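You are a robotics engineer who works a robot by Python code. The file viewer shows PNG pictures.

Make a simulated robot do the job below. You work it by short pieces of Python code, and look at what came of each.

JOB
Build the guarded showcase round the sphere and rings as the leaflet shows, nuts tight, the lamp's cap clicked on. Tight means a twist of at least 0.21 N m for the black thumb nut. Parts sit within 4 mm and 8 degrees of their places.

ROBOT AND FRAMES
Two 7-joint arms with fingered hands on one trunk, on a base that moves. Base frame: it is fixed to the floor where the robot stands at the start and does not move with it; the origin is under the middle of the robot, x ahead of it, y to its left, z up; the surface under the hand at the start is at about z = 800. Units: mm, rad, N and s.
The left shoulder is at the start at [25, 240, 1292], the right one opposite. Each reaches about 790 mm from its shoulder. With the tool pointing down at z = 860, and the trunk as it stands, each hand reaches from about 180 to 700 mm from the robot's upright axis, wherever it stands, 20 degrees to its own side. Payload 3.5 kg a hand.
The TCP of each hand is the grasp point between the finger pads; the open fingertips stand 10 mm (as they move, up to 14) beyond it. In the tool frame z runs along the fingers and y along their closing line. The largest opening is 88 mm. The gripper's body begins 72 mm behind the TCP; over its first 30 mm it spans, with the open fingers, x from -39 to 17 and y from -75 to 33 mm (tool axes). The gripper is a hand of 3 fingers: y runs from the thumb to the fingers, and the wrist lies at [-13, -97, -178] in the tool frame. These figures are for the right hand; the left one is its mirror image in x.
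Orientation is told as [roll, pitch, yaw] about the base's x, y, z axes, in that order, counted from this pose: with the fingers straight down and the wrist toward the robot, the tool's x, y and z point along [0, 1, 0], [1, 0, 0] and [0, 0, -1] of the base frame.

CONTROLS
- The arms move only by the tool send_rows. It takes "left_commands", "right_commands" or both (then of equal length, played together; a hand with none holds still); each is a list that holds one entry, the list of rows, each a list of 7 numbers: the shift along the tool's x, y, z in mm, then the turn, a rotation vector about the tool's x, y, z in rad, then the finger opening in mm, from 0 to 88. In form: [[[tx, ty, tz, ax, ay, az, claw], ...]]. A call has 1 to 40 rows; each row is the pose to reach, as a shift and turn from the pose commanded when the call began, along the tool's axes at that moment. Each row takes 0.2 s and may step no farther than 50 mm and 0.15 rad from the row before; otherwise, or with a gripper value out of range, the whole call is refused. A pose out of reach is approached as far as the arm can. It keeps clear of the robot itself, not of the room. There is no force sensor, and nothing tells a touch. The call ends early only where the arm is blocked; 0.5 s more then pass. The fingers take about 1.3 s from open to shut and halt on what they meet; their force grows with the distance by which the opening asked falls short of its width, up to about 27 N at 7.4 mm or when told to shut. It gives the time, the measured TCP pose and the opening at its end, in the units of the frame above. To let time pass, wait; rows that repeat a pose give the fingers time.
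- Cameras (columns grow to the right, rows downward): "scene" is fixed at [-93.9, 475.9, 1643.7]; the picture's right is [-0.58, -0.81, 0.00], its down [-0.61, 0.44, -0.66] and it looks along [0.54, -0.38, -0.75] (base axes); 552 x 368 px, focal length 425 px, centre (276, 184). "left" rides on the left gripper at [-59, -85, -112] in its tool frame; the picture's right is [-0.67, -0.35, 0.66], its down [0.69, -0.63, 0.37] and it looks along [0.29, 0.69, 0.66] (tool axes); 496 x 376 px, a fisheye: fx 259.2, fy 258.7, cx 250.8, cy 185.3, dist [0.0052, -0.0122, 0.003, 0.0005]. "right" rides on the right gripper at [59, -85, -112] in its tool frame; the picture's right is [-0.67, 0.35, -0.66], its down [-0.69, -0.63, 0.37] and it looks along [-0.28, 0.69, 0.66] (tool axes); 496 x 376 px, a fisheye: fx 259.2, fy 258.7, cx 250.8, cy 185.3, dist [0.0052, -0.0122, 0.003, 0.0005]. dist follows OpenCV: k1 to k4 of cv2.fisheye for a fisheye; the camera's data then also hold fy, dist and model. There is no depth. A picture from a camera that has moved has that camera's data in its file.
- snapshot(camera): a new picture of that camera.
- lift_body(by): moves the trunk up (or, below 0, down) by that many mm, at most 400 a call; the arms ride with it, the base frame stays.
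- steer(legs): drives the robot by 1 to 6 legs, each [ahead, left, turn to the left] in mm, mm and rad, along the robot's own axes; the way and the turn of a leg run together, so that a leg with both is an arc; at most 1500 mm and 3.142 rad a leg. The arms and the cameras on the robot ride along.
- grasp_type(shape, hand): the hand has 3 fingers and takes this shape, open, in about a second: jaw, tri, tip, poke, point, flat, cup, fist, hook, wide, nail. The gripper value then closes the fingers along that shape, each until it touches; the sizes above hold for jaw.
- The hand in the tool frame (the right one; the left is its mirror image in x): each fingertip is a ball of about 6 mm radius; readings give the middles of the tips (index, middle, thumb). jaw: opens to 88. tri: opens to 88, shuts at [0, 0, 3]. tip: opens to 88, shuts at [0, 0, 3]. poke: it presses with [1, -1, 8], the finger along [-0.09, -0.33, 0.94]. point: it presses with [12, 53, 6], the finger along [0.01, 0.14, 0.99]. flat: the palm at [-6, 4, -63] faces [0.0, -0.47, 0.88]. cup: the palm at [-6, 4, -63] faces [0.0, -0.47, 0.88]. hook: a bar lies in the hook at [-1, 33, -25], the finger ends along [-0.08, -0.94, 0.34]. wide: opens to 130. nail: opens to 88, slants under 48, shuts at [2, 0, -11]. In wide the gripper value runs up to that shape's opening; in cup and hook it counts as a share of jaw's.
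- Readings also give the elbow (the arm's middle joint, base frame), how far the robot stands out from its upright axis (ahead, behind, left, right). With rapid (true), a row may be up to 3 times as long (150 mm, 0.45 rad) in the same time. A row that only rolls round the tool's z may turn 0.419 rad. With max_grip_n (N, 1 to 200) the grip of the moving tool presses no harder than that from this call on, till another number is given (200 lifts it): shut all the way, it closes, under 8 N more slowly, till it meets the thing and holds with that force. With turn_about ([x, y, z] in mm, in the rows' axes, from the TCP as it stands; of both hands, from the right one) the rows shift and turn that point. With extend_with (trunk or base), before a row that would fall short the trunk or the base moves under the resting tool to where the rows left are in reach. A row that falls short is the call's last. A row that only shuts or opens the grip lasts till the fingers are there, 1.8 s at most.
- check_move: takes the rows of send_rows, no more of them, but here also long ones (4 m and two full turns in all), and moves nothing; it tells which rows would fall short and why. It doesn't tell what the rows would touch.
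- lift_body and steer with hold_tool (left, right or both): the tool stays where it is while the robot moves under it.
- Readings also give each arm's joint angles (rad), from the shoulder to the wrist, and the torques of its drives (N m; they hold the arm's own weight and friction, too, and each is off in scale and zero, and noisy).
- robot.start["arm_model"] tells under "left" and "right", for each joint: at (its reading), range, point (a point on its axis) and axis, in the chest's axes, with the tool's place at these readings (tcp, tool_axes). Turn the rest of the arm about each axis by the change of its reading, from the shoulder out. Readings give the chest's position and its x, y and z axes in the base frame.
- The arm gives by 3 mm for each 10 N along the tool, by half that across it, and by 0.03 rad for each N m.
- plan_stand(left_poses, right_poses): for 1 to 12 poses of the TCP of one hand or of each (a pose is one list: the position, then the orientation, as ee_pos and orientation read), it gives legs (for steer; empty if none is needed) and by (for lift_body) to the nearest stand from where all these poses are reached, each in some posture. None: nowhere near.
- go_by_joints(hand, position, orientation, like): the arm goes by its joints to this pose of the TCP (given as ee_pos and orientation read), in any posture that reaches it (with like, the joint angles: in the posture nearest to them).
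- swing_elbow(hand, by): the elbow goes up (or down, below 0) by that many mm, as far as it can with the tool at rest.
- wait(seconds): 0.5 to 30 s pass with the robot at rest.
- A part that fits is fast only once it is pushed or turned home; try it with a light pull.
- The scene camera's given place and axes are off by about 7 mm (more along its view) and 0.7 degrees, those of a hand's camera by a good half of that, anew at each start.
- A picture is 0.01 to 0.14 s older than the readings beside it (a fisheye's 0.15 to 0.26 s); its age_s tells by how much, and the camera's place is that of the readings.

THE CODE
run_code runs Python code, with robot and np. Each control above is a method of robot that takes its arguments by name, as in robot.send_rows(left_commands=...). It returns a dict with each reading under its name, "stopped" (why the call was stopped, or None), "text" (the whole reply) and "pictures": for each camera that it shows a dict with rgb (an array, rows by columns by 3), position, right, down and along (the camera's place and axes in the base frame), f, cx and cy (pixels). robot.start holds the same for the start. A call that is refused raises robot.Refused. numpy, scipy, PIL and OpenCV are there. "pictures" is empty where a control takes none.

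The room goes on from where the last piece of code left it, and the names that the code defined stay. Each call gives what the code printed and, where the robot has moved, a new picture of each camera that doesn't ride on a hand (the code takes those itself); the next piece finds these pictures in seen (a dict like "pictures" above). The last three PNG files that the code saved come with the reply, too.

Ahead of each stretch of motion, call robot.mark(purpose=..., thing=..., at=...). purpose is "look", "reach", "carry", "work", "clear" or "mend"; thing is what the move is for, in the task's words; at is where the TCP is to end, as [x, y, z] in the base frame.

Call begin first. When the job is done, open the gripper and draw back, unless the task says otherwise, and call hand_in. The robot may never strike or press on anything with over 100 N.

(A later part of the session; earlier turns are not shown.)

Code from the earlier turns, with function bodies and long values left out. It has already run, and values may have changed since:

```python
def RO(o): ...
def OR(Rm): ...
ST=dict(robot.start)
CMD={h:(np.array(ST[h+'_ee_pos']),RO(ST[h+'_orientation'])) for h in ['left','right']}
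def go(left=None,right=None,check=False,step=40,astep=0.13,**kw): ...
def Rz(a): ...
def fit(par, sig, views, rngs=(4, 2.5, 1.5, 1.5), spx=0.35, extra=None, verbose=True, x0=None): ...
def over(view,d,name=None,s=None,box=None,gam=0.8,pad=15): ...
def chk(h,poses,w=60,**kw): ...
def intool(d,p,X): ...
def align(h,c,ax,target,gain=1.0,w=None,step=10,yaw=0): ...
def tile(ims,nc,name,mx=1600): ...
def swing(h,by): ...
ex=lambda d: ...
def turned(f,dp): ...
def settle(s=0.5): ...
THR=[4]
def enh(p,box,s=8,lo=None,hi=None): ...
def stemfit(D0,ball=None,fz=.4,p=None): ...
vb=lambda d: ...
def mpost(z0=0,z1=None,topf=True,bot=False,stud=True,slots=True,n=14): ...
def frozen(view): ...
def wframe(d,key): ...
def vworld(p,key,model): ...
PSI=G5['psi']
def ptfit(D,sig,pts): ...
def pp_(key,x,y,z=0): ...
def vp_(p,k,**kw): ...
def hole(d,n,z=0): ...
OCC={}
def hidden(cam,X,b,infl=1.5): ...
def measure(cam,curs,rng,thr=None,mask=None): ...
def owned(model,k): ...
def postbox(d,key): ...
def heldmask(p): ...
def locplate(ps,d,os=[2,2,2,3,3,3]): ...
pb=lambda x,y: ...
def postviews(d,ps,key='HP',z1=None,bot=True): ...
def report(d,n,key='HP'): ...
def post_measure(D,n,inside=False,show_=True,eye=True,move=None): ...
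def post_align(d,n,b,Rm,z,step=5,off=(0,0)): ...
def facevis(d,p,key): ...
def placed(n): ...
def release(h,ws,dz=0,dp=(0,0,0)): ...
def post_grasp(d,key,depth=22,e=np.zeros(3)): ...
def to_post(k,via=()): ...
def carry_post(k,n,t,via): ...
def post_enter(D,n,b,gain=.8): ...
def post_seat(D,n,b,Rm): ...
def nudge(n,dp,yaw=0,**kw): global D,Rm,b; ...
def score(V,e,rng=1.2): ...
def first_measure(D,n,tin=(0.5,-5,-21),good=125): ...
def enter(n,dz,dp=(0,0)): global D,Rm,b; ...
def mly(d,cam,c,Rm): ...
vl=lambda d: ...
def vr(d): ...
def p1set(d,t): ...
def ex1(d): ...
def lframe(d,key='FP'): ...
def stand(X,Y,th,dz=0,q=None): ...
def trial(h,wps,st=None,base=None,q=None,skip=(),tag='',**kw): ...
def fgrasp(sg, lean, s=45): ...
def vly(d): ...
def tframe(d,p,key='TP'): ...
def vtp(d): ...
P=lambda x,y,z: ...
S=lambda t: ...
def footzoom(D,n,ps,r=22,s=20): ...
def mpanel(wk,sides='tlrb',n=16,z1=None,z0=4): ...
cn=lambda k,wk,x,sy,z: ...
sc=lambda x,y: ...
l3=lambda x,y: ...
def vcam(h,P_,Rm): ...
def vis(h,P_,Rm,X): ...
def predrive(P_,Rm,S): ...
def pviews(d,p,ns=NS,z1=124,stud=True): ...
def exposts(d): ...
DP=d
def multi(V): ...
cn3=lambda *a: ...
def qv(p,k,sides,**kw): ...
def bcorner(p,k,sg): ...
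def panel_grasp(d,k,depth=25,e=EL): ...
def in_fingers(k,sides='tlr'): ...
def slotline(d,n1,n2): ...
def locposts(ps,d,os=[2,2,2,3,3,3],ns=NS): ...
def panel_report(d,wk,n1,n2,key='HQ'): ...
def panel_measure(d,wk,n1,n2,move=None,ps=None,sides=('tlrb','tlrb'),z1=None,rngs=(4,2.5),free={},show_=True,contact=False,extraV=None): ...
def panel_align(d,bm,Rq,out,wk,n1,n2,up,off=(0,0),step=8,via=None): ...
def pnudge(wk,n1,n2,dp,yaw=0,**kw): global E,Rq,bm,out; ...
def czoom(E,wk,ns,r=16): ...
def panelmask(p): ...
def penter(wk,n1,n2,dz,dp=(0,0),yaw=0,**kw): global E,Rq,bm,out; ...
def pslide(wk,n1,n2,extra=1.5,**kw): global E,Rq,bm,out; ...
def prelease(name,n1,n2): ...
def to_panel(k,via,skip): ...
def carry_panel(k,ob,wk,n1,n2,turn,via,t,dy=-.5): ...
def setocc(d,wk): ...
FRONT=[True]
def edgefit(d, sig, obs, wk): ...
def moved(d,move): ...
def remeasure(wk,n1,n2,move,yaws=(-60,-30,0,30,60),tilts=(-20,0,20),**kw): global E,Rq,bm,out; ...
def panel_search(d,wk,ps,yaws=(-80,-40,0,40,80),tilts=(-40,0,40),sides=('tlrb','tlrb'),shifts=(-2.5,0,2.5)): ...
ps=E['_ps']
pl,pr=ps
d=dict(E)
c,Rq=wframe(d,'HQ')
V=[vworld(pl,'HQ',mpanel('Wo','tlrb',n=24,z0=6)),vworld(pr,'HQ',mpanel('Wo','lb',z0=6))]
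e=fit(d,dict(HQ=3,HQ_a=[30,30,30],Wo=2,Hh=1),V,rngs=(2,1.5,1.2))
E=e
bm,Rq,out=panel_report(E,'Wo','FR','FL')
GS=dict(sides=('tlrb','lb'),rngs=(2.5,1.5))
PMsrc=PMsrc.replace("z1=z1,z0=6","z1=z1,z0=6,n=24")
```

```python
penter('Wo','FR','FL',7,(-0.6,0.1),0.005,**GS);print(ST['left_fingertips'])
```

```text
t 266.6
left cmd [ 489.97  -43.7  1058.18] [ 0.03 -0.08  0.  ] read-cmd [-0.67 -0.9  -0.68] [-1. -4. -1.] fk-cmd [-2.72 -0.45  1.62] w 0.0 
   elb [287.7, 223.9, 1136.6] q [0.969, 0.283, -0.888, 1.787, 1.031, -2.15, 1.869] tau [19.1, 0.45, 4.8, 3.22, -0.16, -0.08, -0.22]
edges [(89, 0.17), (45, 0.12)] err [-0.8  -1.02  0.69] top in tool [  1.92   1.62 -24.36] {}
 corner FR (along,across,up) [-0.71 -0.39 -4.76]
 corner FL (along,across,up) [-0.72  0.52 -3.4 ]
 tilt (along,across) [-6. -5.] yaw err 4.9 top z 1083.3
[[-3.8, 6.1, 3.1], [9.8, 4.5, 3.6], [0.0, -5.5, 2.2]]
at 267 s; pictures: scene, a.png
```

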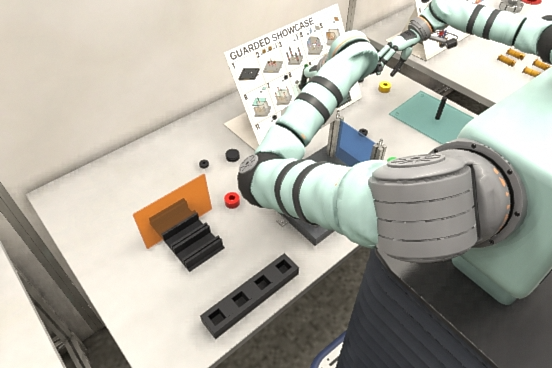

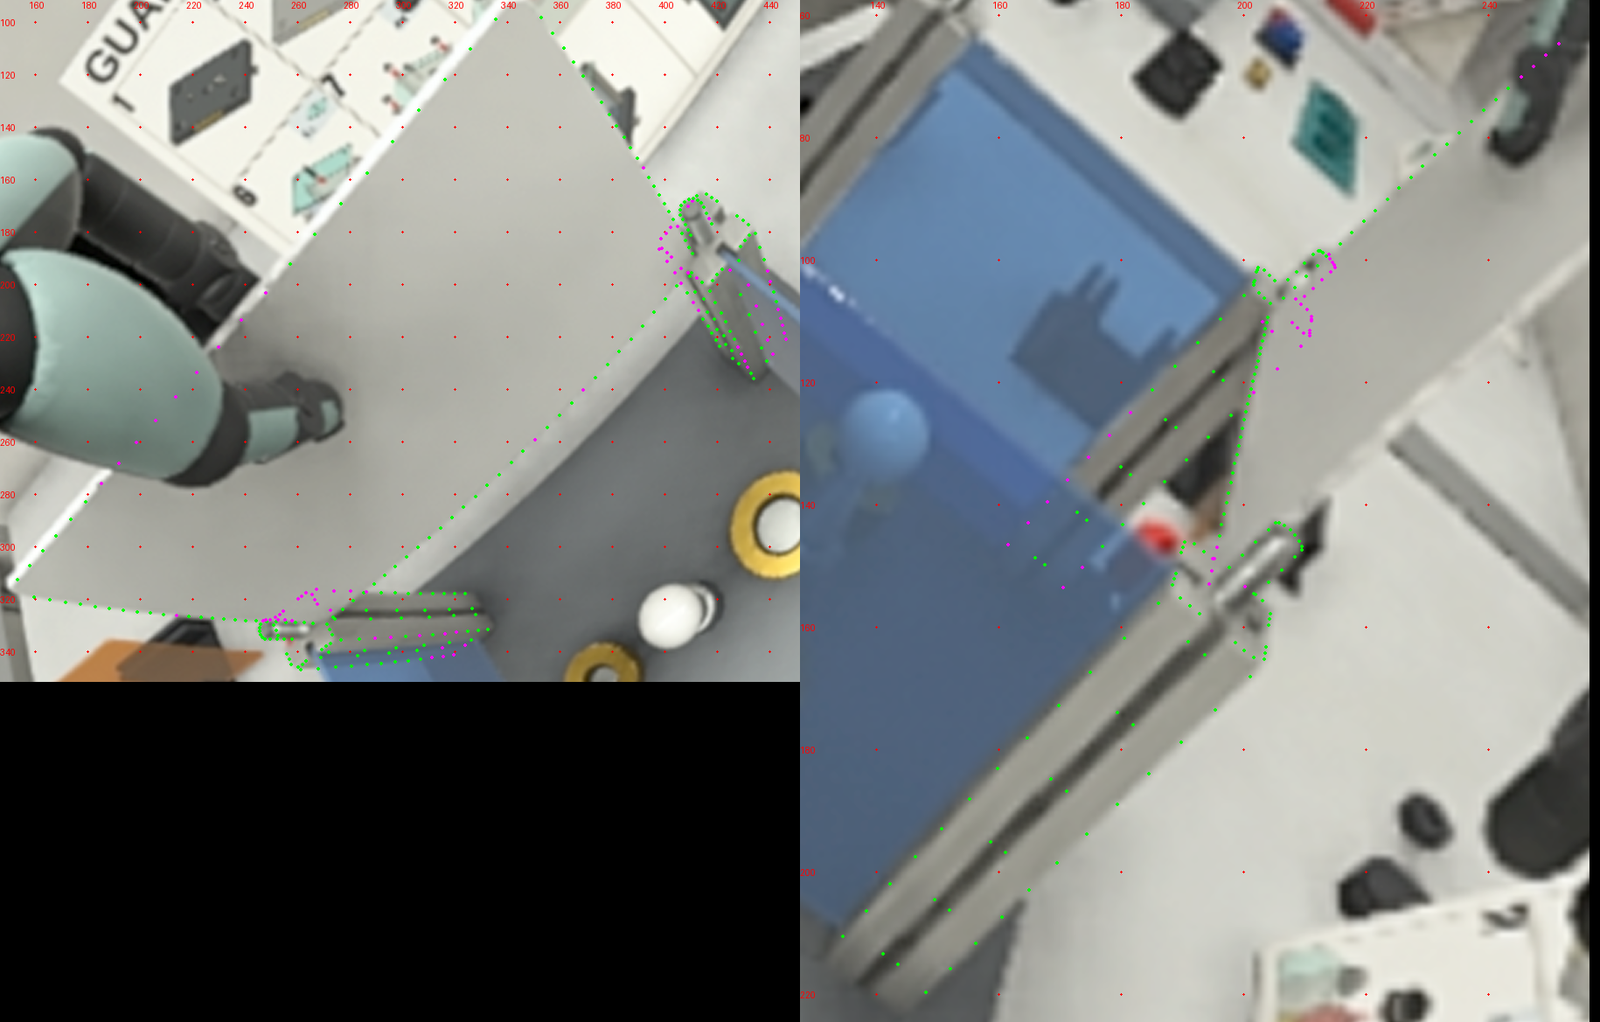

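```python
pslide('Wo','FR','FL',sides=('tb','t'),rngs=(2.5,1.5))
```

```text
9 rows: every row is in reach
  left elbow z min 1103 end [ 264.09  230.5  1103.08] q [ 0.86  0.3  -1.12  1.59  0.69 -1.69  1.78] | clear {}
t 268.8
left cmd [489.39 -42.32 930.48] [ 0.02 -0.08 -0.  ] read-cmd [ 0.21 -0.88  2.52] [-0. -5. -6.] fk-cmd [-0.92 -0.02  4.87] w 0.0 
   elb [265.2, 230.7, 1102.9] q [0.86, 0.304, -1.122, 1.604, 0.689, -1.702, 1.794] tau [15.38, 0.7, 4.11, 2.24, 0.11, -0.04, -0.3]
edges [(46, 0.09), (23, 0.16)] err [-0.88 -0.4   2.43] top in tool [  1.21   0.23 -26.42] {}
 corner FR (along,across,up) [   0.44   -0.69 -128.48]
 corner FL (along,across,up) [   0.44   -0.09 -127.75]
 tilt (along,across) [-3. 16.] yaw err 3.2 top z 959.3
at 269 s; pictures: scene, a.png
```

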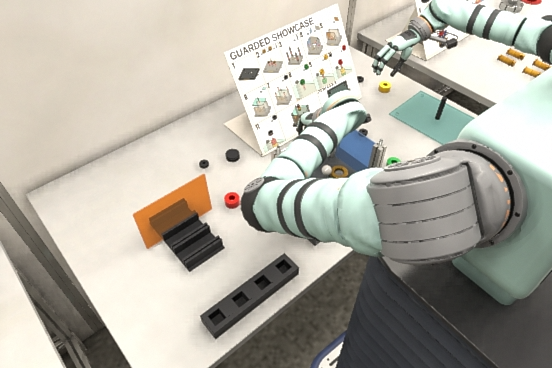

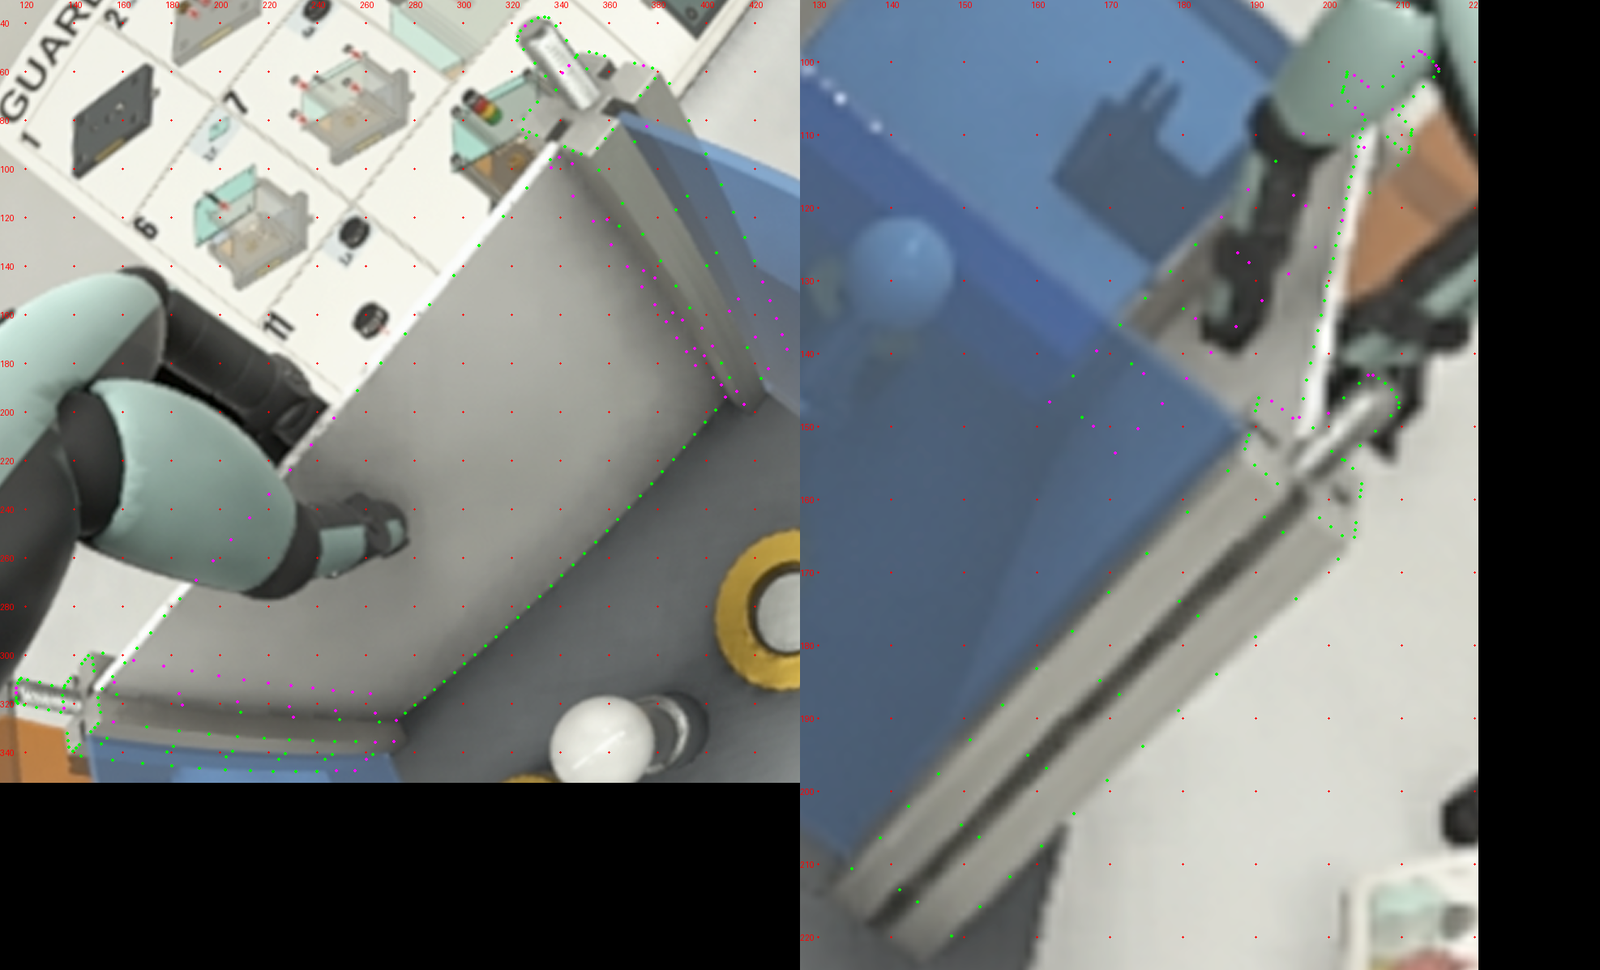

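```python
prelease('rear','FR','FL');FRONT[0]=False;OCC.pop('HQ',None);THR[0]=4
cR,yR=slotline(DP,'FR','FL');OCC['rear']=(cR-[0,0,66],np.array([88,.3,63.]),Rz(yR))
to_panel('Q3',[((510,130,1015),PSI)],('po','rear'));t=in_fingers('Q3')
```

```text
opening 12.1 [[-4.4, 12.2, 3.9], [9.7, 13.3, 4.0], [-0.7, -13.9, 3.1]]
17 rows: every row is in reach
  left elbow z min 1108 end [ 172.98  409.39 1140.17] q [ 0.56  0.91 -0.7   1.47  0.97 -1.06  0.95] | clear {}
t 274.9
left cmd [534.11 313.2  907.53] [0.   0.02 0.09] read-cmd [-1.21 -0.1  -0.23] [ 0. -4. -3.] fk-cmd [-0.7   1.01  3.15] w 23.9 
   elb [167.5, 412.7, 1135.3] q [0.553, 0.911, -0.681, 1.48, 0.962, -1.072, 0.949] tau [17.08, 5.61, 5.19, 2.5, 0.09, 0.15, -0.2]
top in tool [  0.68   0.94 -24.4 ]
at 275 s; pictures: scene, a.png
```

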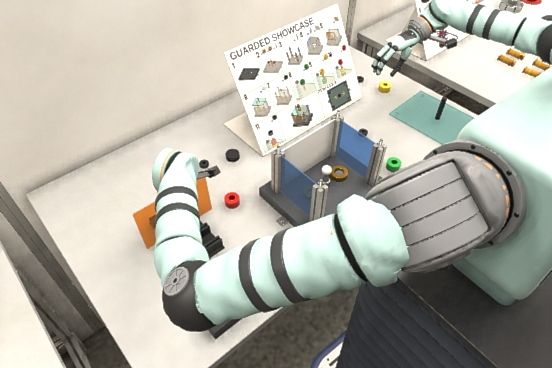

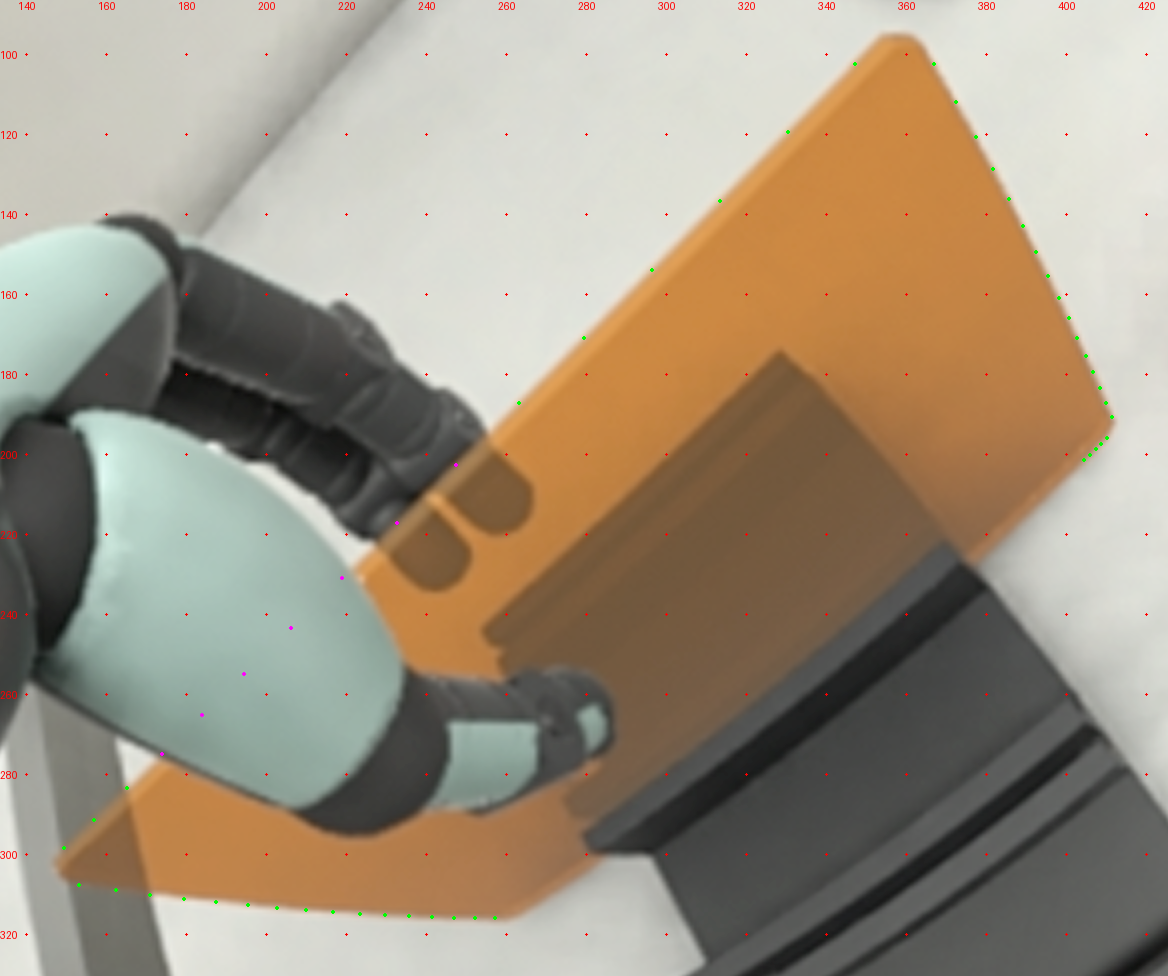

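```python
RREL=RO([0.0,-.05,PSI]).T@Rz(PSI);TREL=np.array([0.3,0.5,-24.6]);E['Wo']=185.6
d,ps=carry_panel('Q3','po','Wo','NR','NL',0,[((520,300,1010),PSI,0,35),((480,235,1080),PSI),((400,90,1100),PSI)],t,N=5)
d=panel_search(d,'Wo',ps,yaws=(-70,-35,0,35,70),tilts=(-40,0,40),shifts=(0,));E,bm,Rq,out=panel_measure(d,'Wo','NR','NL',ps=ps,rngs=(1.5,),free=dict(Wo=.5))
```

```text
grip left 0.2 [[-4.7, 4.8, 3.4], [8.9, 5.9, 2.9], [-0.7, -8.2, 3.6]]
17 rows: every row is in reach
  left elbow z min 1141 end [ 337.    218.1  1253.49] q [ 1.39  0.39 -1.31  2.2   1.75 -2.51  2.95] | clear {}
t 281.1
left cmd [ 349.88  -56.32 1088.94] [-0.   -0.05  0.09] read-cmd [-0.68 -0.58  1.06] [ 4. -3.  5.] fk-cmd [-2.53 -1.13  3.73] w 0.2 
   elb [339.9, 217.6, 1290.9] q [1.518, 0.424, -1.391, 2.21, 1.737, -2.354, 2.939] tau [16.61, 2.46, 5.96, 0.39, -0.17, -0.28, -0.23]
[[-5.2, 0.7, 2.3], [8.6, 4.6, 2.4], [0.2, -8.4, 2.8]]
score 34
edges [(73, 0.21), (66, 0.19)] err [-0.57 -1.16  1.32] top in tool [  2.09  -2.18 -26.09] {'Wo': np.float64(185.29)}
 corner NR (along,across,up) [-1.68 10.23 30.69]
 corner NL (along,across,up) [ -3.37 -14.65  28.94]
 tilt (along,across) [16. 44.] yaw err -134.3 top z 1116.2
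at 282 s; pictures: scene, a.png
```

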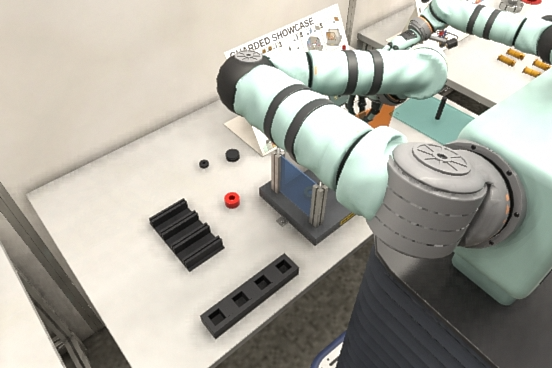

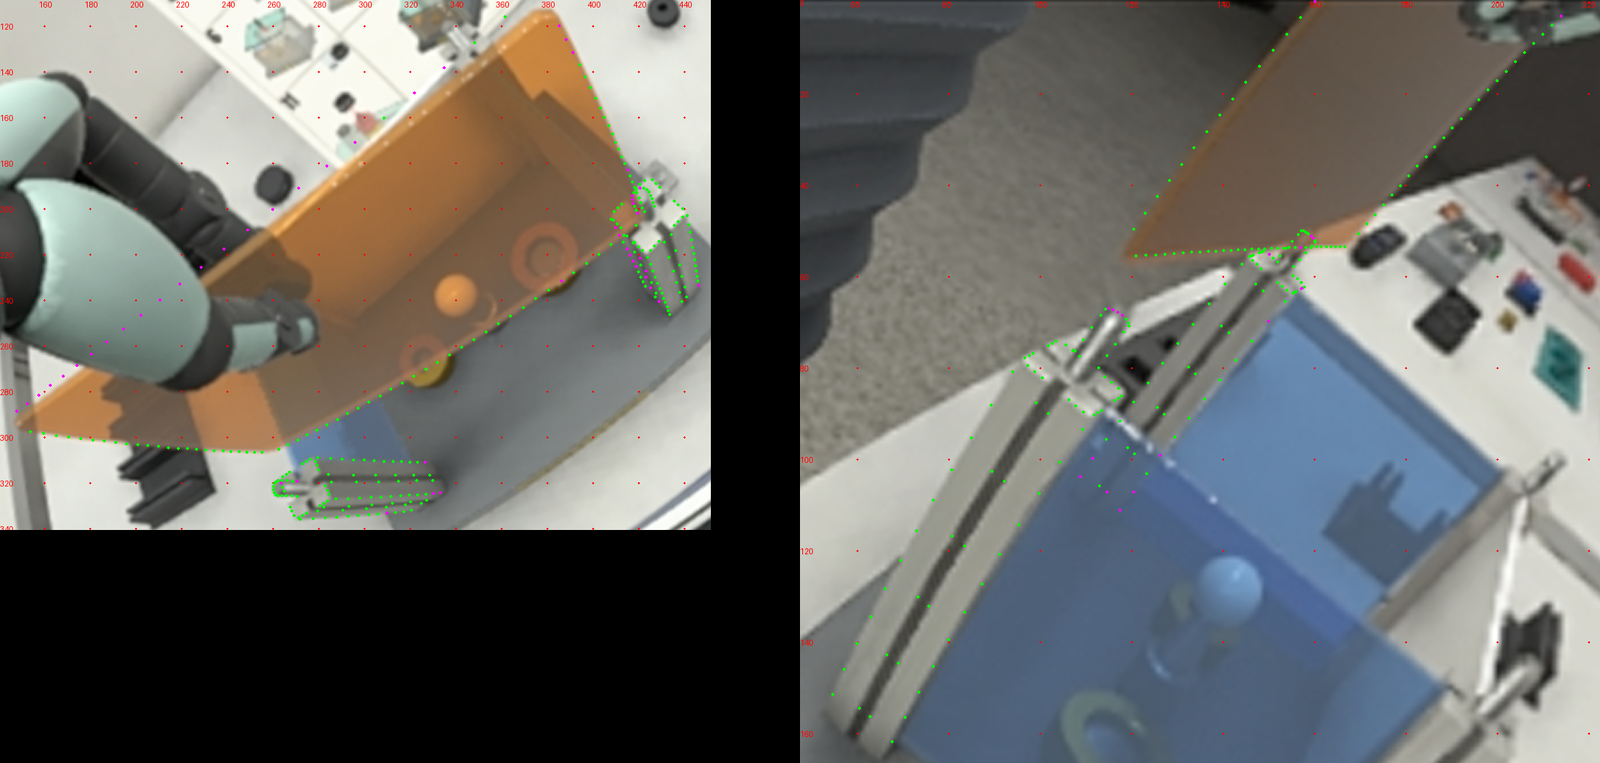

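```python
E['Wo']=185.6
d=panel_search(E,'Wo',ps,yaws=(-40,-20,0),tilts=(0,30,60),shifts=(0,));E,bm,Rq,out=panel_measure(d,'Wo','NR','NL',ps=ps,rngs=(1.5,),free=dict(Wo=.5))
cS,yS=slotline(E,'NR','NL');a=align('left',bm,Rq[:,2],cS+[0,0,3],yaw=-(out[1][1]-out[0][1])/185.6,step=8);print(a[0],OR(a[1]))
trial('left',[(a[0]+[0,0,20],a[1]),a,(a[0]-[0,0,133],a[1])]);print(chk('left',[(a[0]+[0,0,20],a[1]),a[:2],(a[0]-[0,0,133],a[1])]))
```

```text
score 78
edges [(90, 0.09), (62, 0.1)] err [-0.66 -1.28  1.54] top in tool [  1.35  -2.9  -24.02] {'Wo': np.float64(185.19)}
 corner NR (along,across,up) [-1.36  9.44 27.86]
 corner NL (along,across,up) [ -3.01 -15.23  28.1 ]
 tilt (along,across) [ 7. 55.] yaw err -133.2 top z 1114.3
[ 352.39  -54.52 1063.92] [0.01 0.   0.22]
 8 rows; max err 0.4 at 5 sw 324 384 margins [1.28 0.69 0.82 0.34 1.1  0.52 0.03] maxstep 0.25
  left elbow z min 1219 end [ 329.89  189.96 1218.6 ] q [ 1.35  0.29 -1.75  1.92  1.3  -1.98  2.91] | clear {}
every row is in reach
at 282 s; pictures: scene, a.png
```

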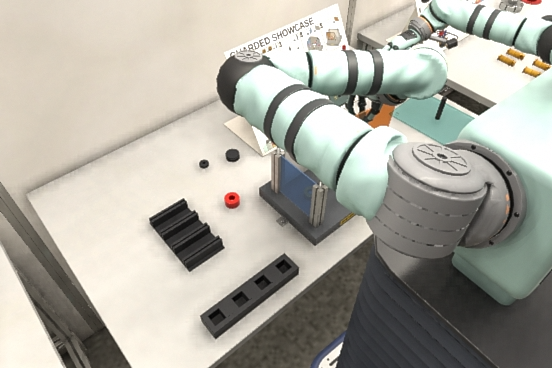

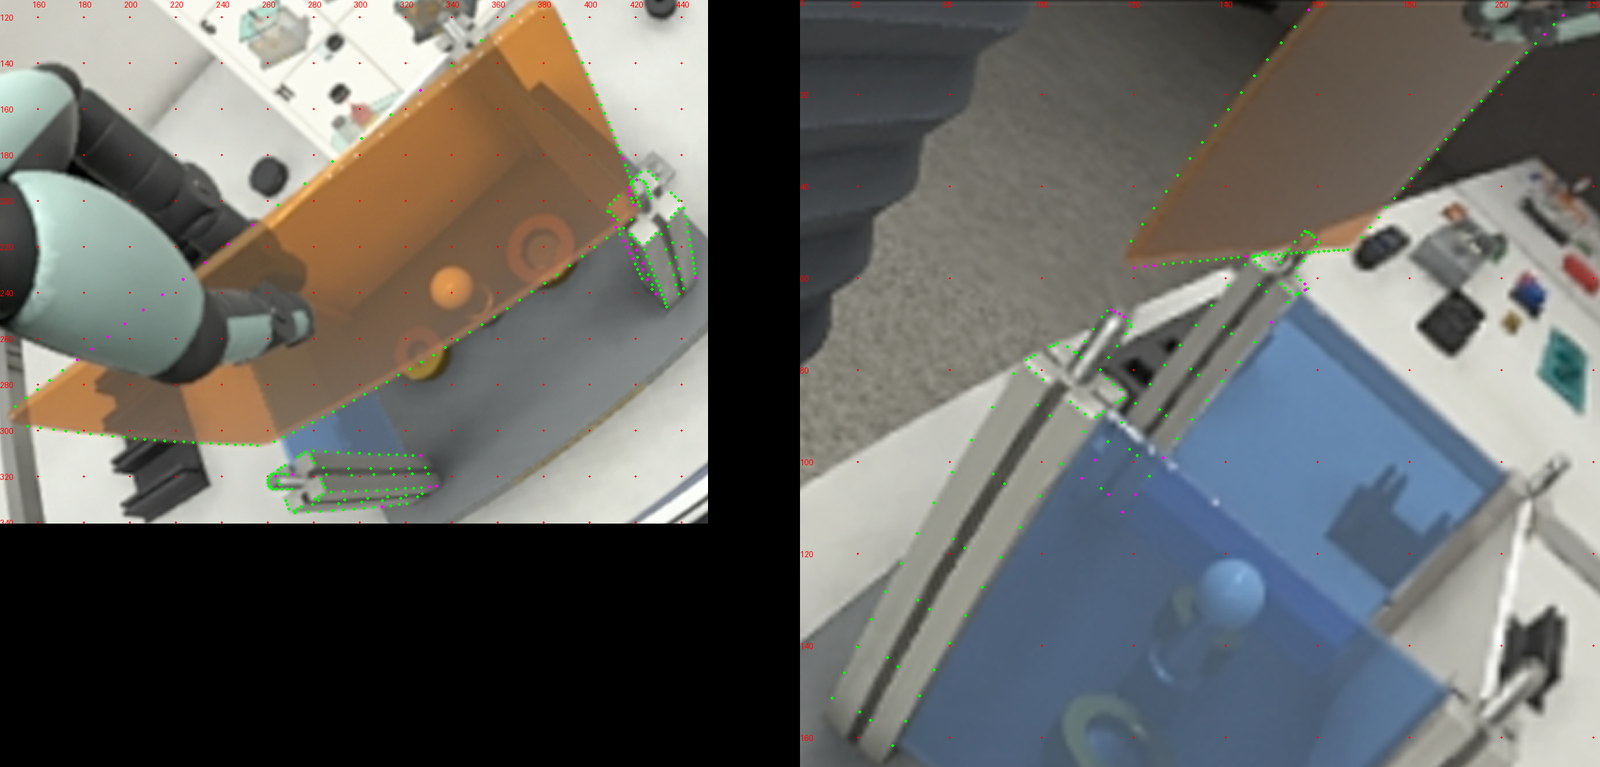

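```python
old=CMD['left'];a=align('left',bm,Rq[:,2],cS+[0,0,3.5],yaw=-(out[1][1]-out[0][1])/185.6,step=8)
go(left=[(a[0]+[0,0,21],a[1],None,8),a],astep=.05);settle(0.6);print(ST['left_fingertips'])
remeasure('Wo','NR','NL',(old,CMD['left']),yaws=(-40,0,40),tilts=(0,))
```

```text
t 283.9
left cmd [ 352.39  -54.52 1064.42] [0.01 0.   0.23] read-cmd [-0.99  0.22 -1.22] [ 2. -1.  0.] fk-cmd [-2.82  0.35  1.38] w 0.2 
   elb [340.7, 207.5, 1298.0] q [1.534, 0.398, -1.478, 2.131, 1.742, -2.267, 3.012] tau [16.97, 2.58, 5.41, 0.39, -0.11, -0.3, -0.23]
[[-5.7, 2.4, 2.8], [8.6, 4.6, 2.4], [0.2, -8.4, 2.8]]
score 81
edges [(88, 0.1), (74, 0.16)] err [-1.12  0.5  -0.25] top in tool [  1.24  -2.19 -23.93] {}
 corner NR (along,across,up) [ 1.89 -0.19  1.24]
 corner NL (along,across,up) [1.85 3.6  1.96]
 tilt (along,across) [ -3. -14.] yaw err 20.5 top z 1088.1
at 285 s; pictures: scene, a.png
```

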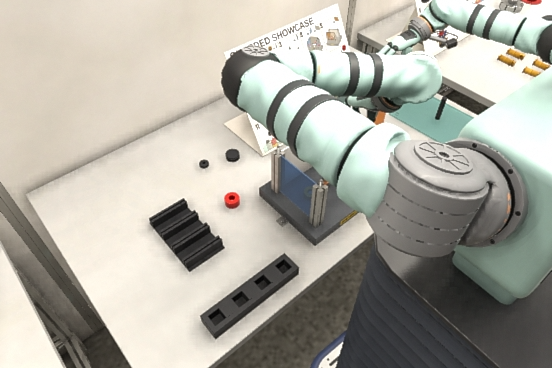

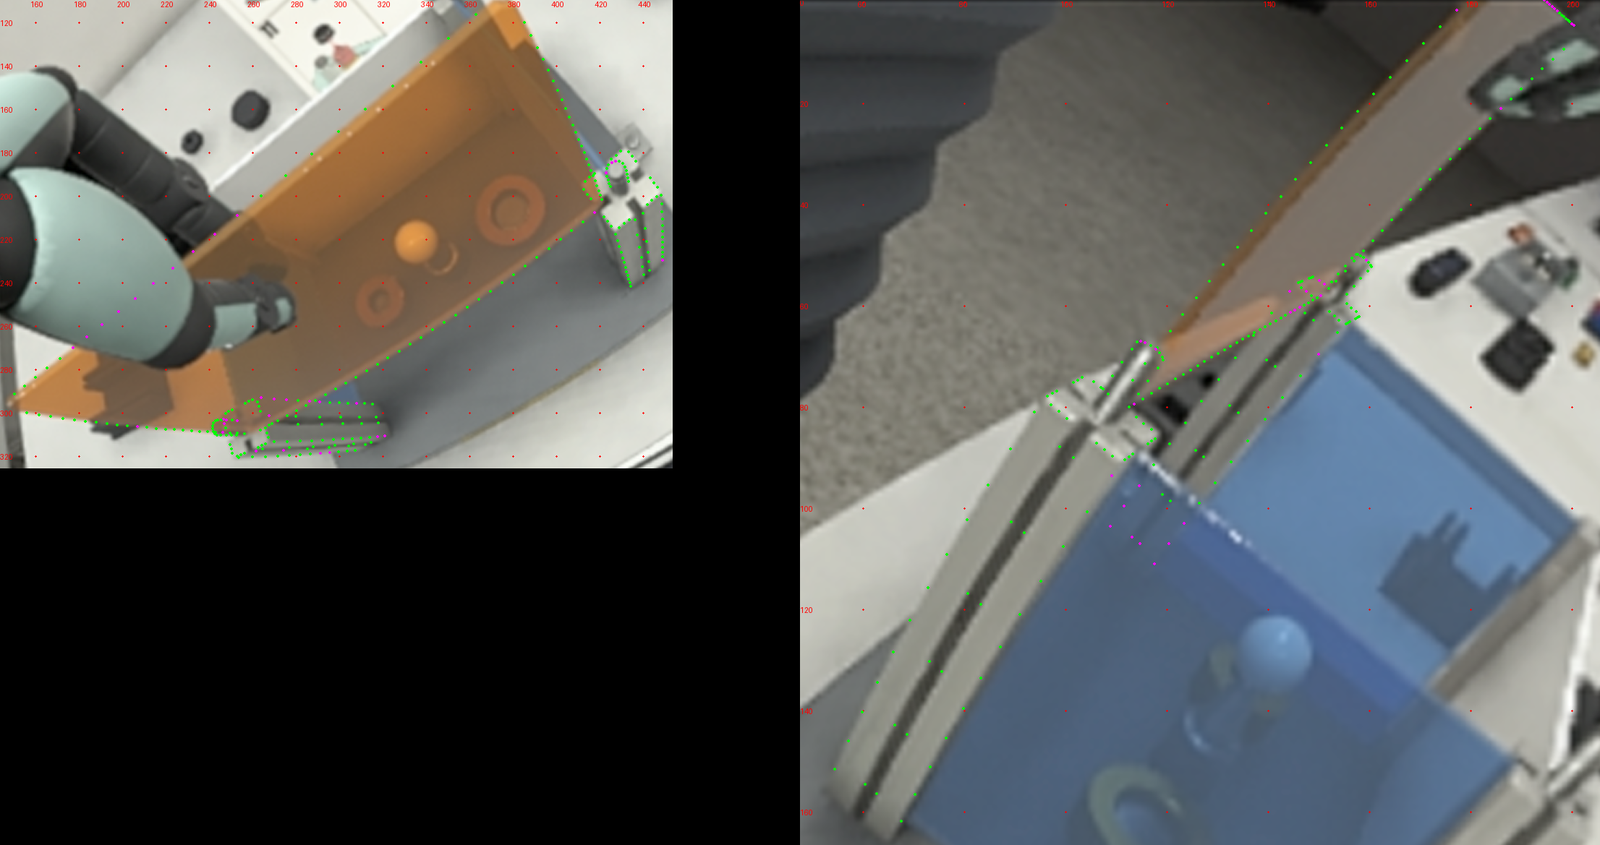

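```python
pnudge('Wo','NR','NL',[-1.5,-1.55,0.3],-0.019,rngs=(3,2));print(ST['left_fingertips'])
```

```text
t 285.2
left cmd [ 354.05  -55.97 1064.72] [0.01 0.   0.21] read-cmd [0.45 0.07 0.58] [ 2. -1.  0.] fk-cmd [-2.02  0.63  1.35] w 0.2 
   elb [339.2, 207.3, 1294.6] q [1.525, 0.4, -1.47, 2.126, 1.726, -2.262, 2.979] tau [18.36, 2.52, 5.75, 0.44, -0.07, -0.32, -0.18]
edges [(86, 0.09), (70, 0.12)] err [-0.73  0.39  0.01] top in tool [  1.1   -1.81 -23.98] {}
 corner NR (along,across,up) [ 0.48 -0.48  1.56]
 corner NL (along,across,up) [0.46 1.95 2.92]
 tilt (along,across) [ -6. -25.] yaw err 13.2 top z 1088.7
[[-5.7, 2.4, 2.8], [8.6, 4.6, 2.4], [0.2, -8.4, 2.8]]
at 286 s; pictures: scene, a.png
```

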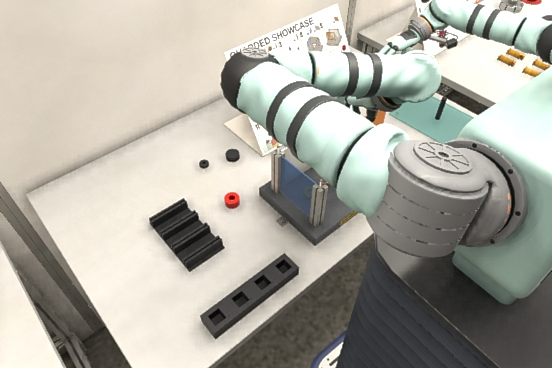

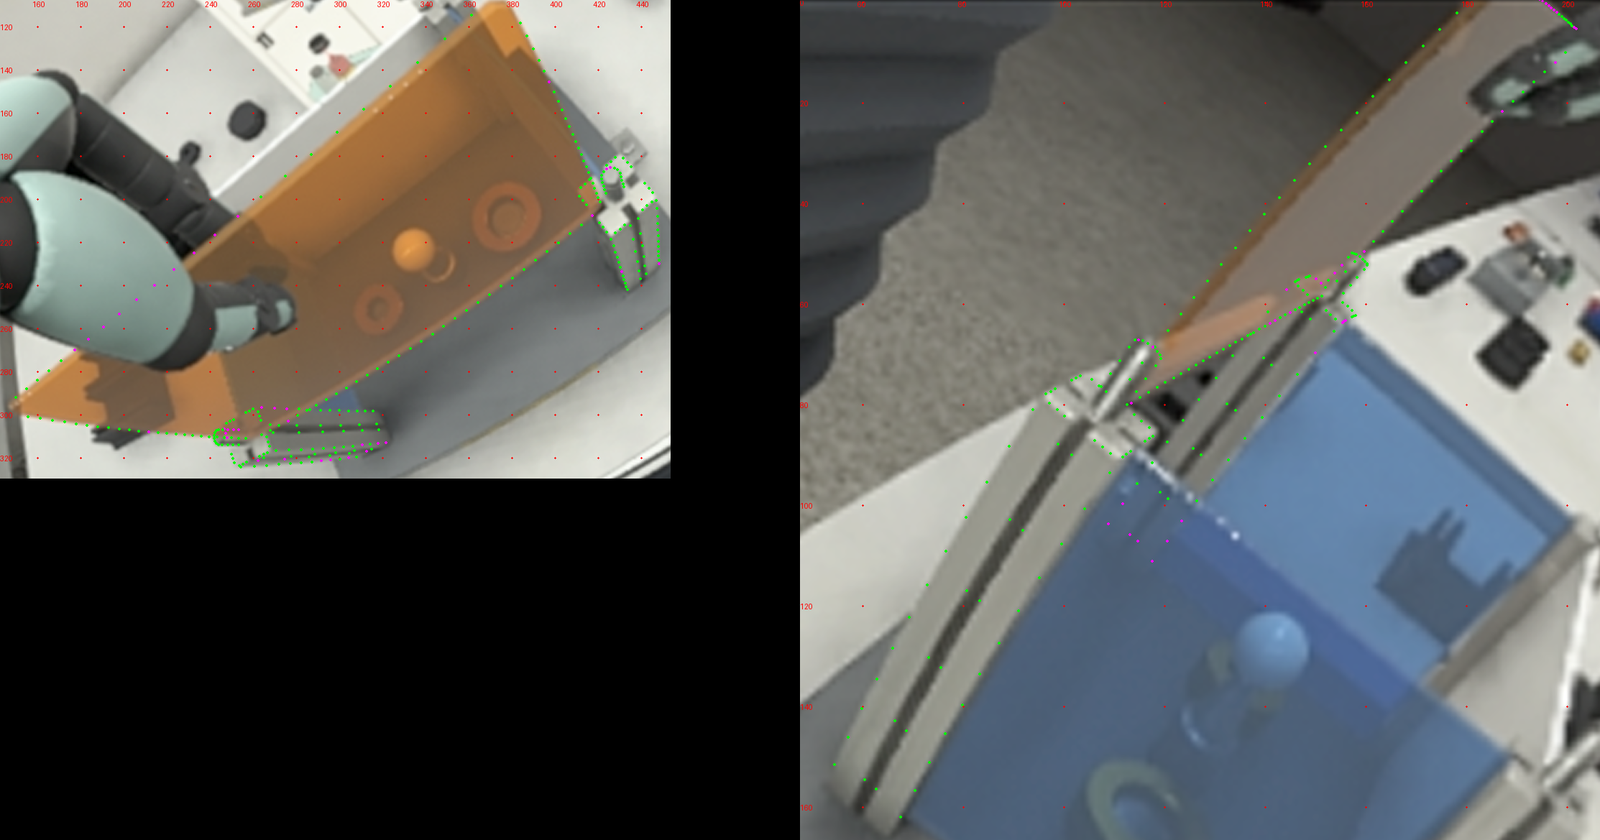

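```python
pnudge('Wo','NR','NL',[-.3,-.7,-0.2],-0.013,rngs=(3,2));print(ST['left_fingertips']);czoom(E,'Wo',('NR','NL'))
```

```text
t 286.2
left cmd [ 354.76  -56.28 1064.52] [0.01 0.   0.19] read-cmd [0.14 0.88 0.28] [3. 2. 6.] fk-cmd [-1.6   0.25  1.46] w 0.2 
   elb [340.1, 206.0, 1291.2] q [1.52, 0.4, -1.466, 2.122, 1.719, -2.26, 2.964] tau [17.1, 2.02, 5.69, -0.15, -0.16, -0.33, -0.24]
edges [(91, 0.09), (75, 0.13)] err [-0.65 -0.07 -0.22] top in tool [  1.09  -1.71 -23.91] {}
 corner NR (along,across,up) [-0.28 -0.33  1.02]
 corner NL (along,across,up) [-0.29  0.81  2.48]
 tilt (along,across) [ -7. -28.] yaw err 6.2 top z 1088.2
[[-5.7, 2.4, 2.8], [8.6, 4.6, 2.4], [0.2, -8.4, 2.8]]
at 287 s; pictures: scene, a.png, b.png
```

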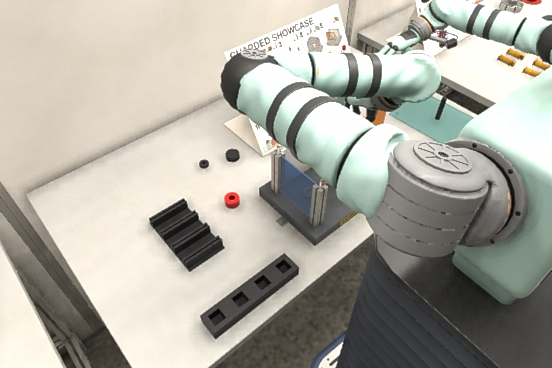

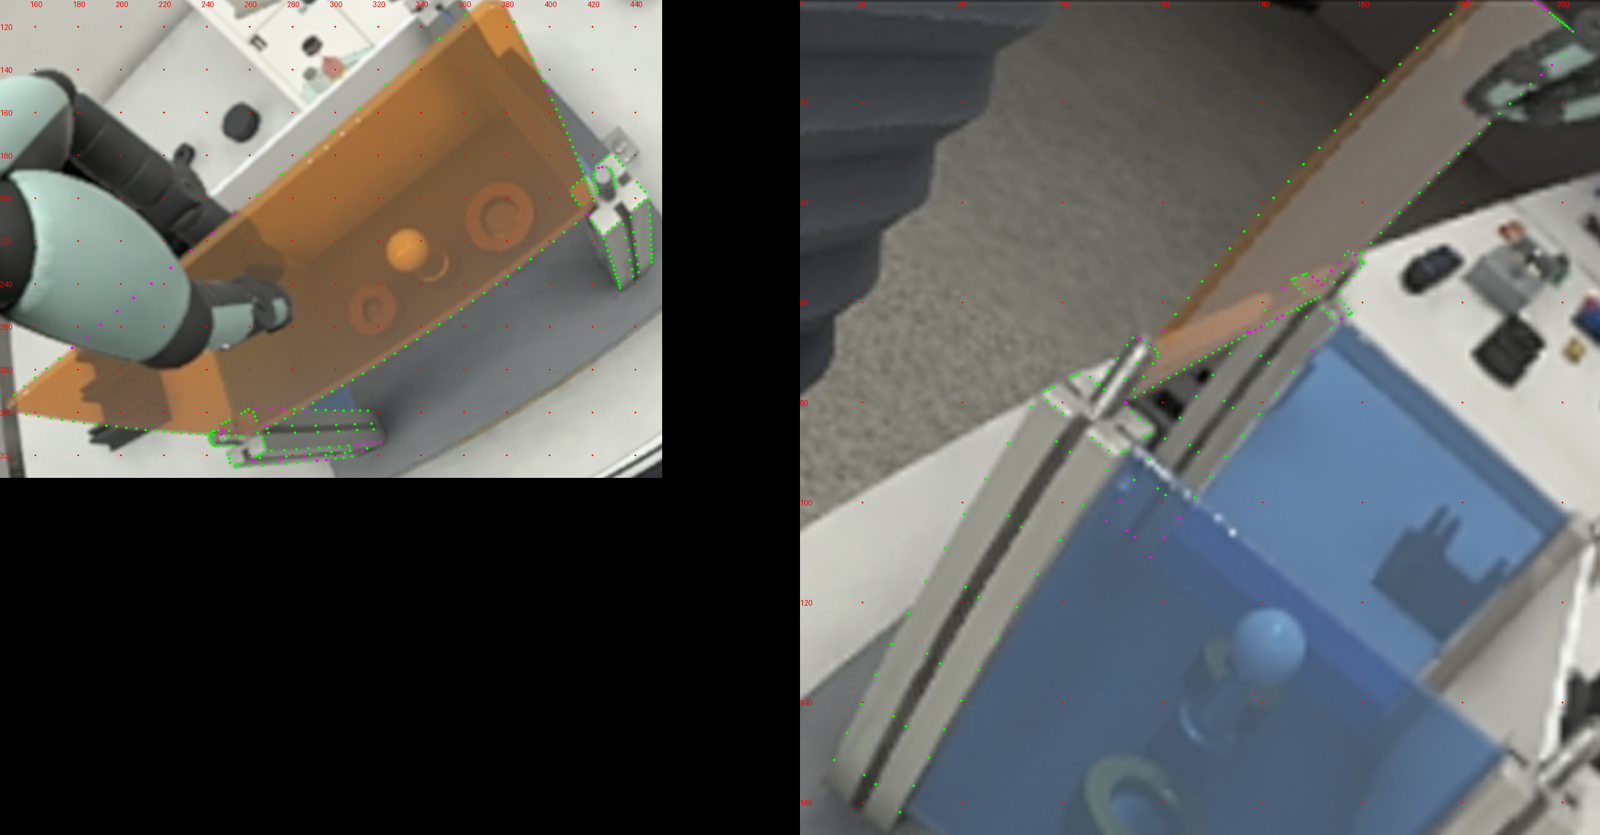

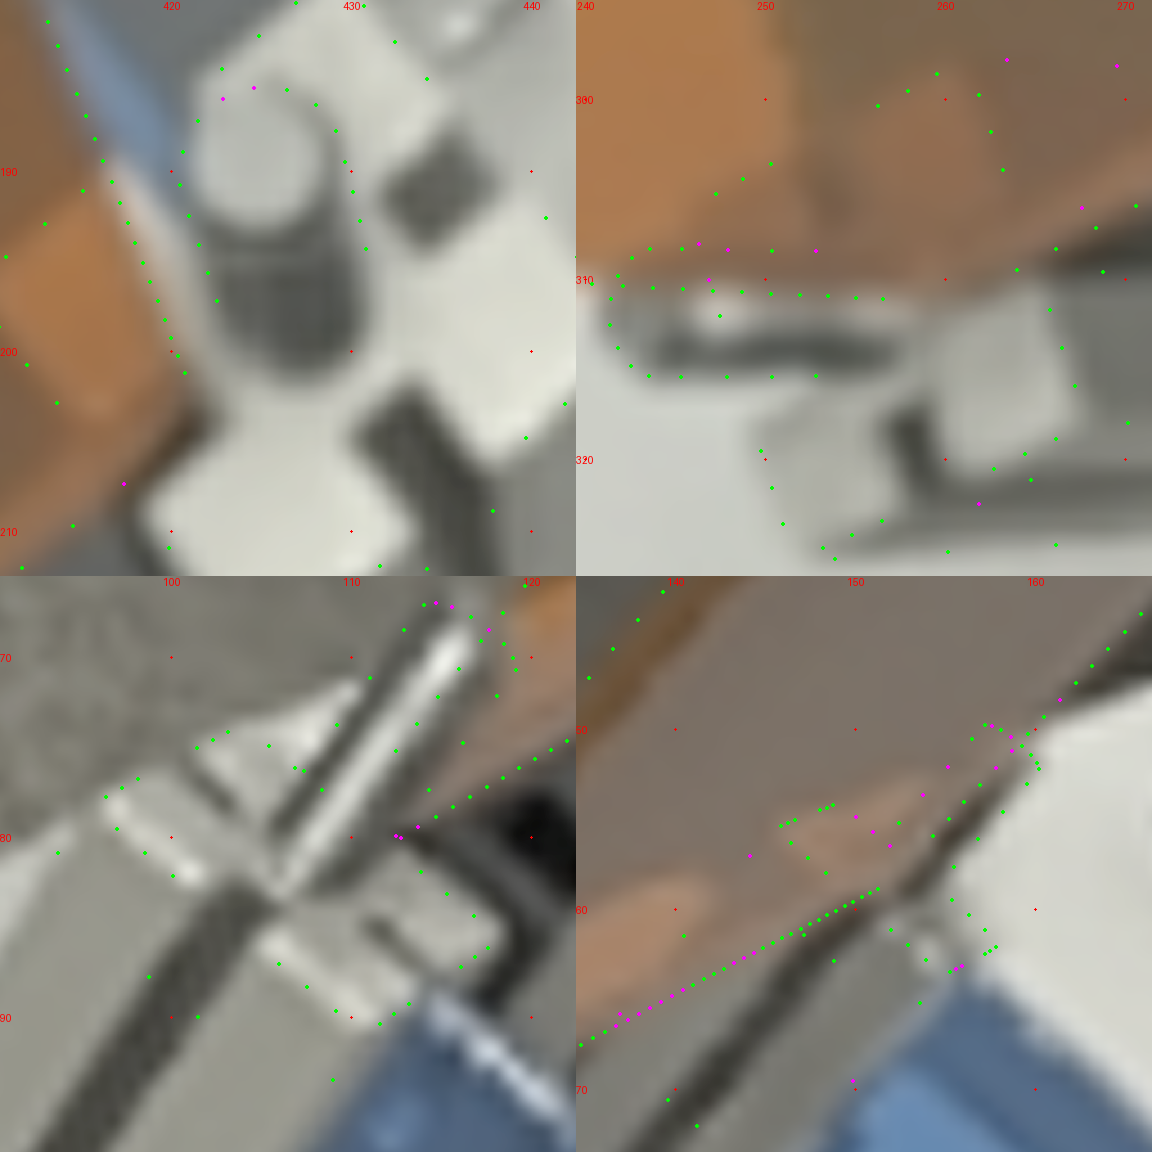

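```python
penter('Wo','NR','NL',6.5,(0.1,-0.3),-0.008,rngs=(3,2));print(ST['left_fingertips'])
```

```text
t 288.1
left cmd [ 355.04  -56.2  1058.02] [0.01 0.   0.18] read-cmd [0.36 1.1  0.58] [5. 3. 4.] fk-cmd [-2.23  0.01  2.66] w 0.2 
   elb [341.1, 210.6, 1285.2] q [1.503, 0.398, -1.471, 2.121, 1.693, -2.253, 2.946] tau [17.67, 2.31, 5.7, 0.28, -0.1, -0.33, -0.19]
edges [(89, 0.09), (75, 0.14)] err [-0.49  0.5   0.66] top in tool [  1.1   -1.8  -24.04] {}
 corner NR (along,across,up) [ 0.63  0.14 -4.67]
 corner NL (along,across,up) [ 0.62 -0.19 -2.8 ]
 tilt (along,across) [ -9. -29.] yaw err -1.8 top z 1082.7
[[-5.7, 2.4, 2.8], [8.6, 4.6, 2.4], [0.2, -8.4, 2.8]]
at 288 s; pictures: scene, a.png
```

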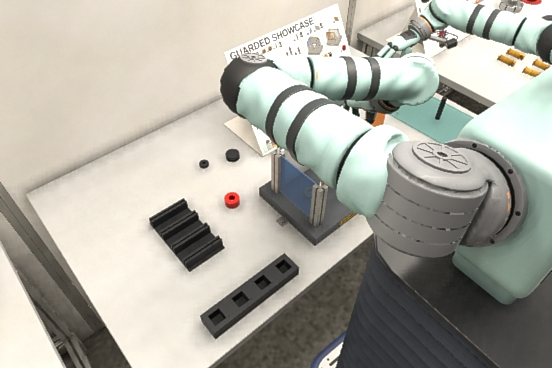

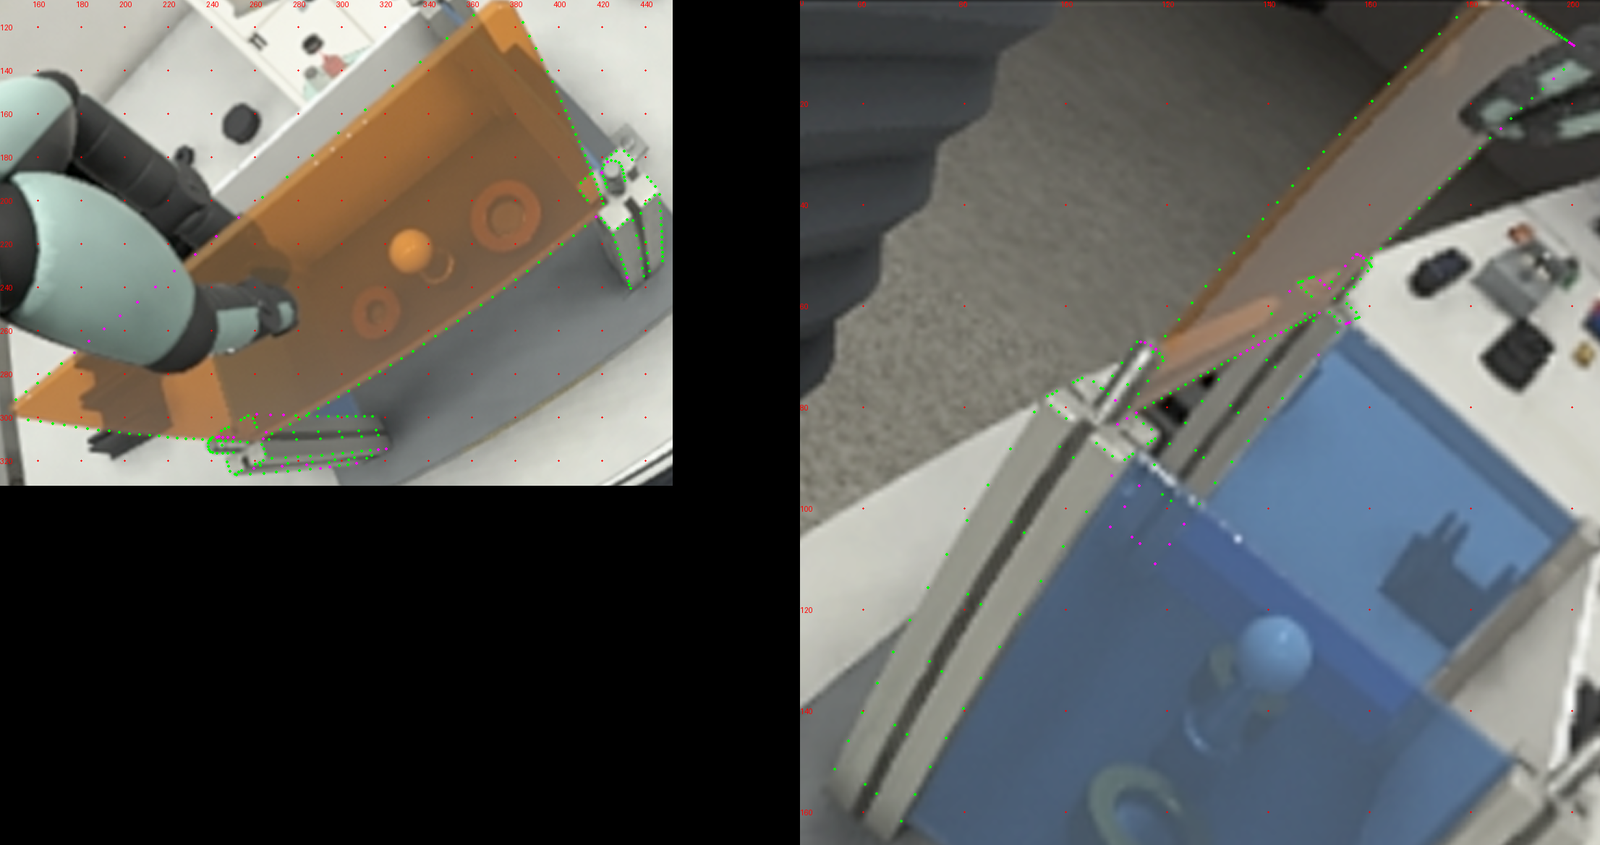

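```python
pslide('Wo','NR','NL',sides=('tb','t'),rngs=(2.5,1.5))
```

```text
9 rows: every row is in reach
  left elbow z min 1185 end [ 316.44  206.21 1185.27] q [ 1.21  0.3  -1.66  1.93  1.21 -2.09  2.84] | clear {}
t 290.4
left cmd [351.94 -56.02 930.98] [-0.   -0.02  0.19] read-cmd [ 0.26 -0.58  0.62] [1. 1. 0.] fk-cmd [-2.69 -0.78  3.18] w 0.2 
   elb [318.7, 209.5, 1185.6] q [1.225, 0.3, -1.665, 1.944, 1.227, -2.101, 2.854] tau [14.01, 1.37, 4.02, 1.1, 0.22, 0.13, -0.3]
edges [(43, 0.13), (17, 0.17)] err [-0.22 -0.46  1.24] top in tool [  1.94  -1.65 -25.02] {}
 corner NR (along,across,up) [   0.56   -0.83 -129.74]
 corner NL (along,across,up) [   0.56    0.08 -128.95]
 tilt (along,across) [-4.  1.] yaw err 4.9 top z 957.2
at 291 s; pictures: scene, a.png
```

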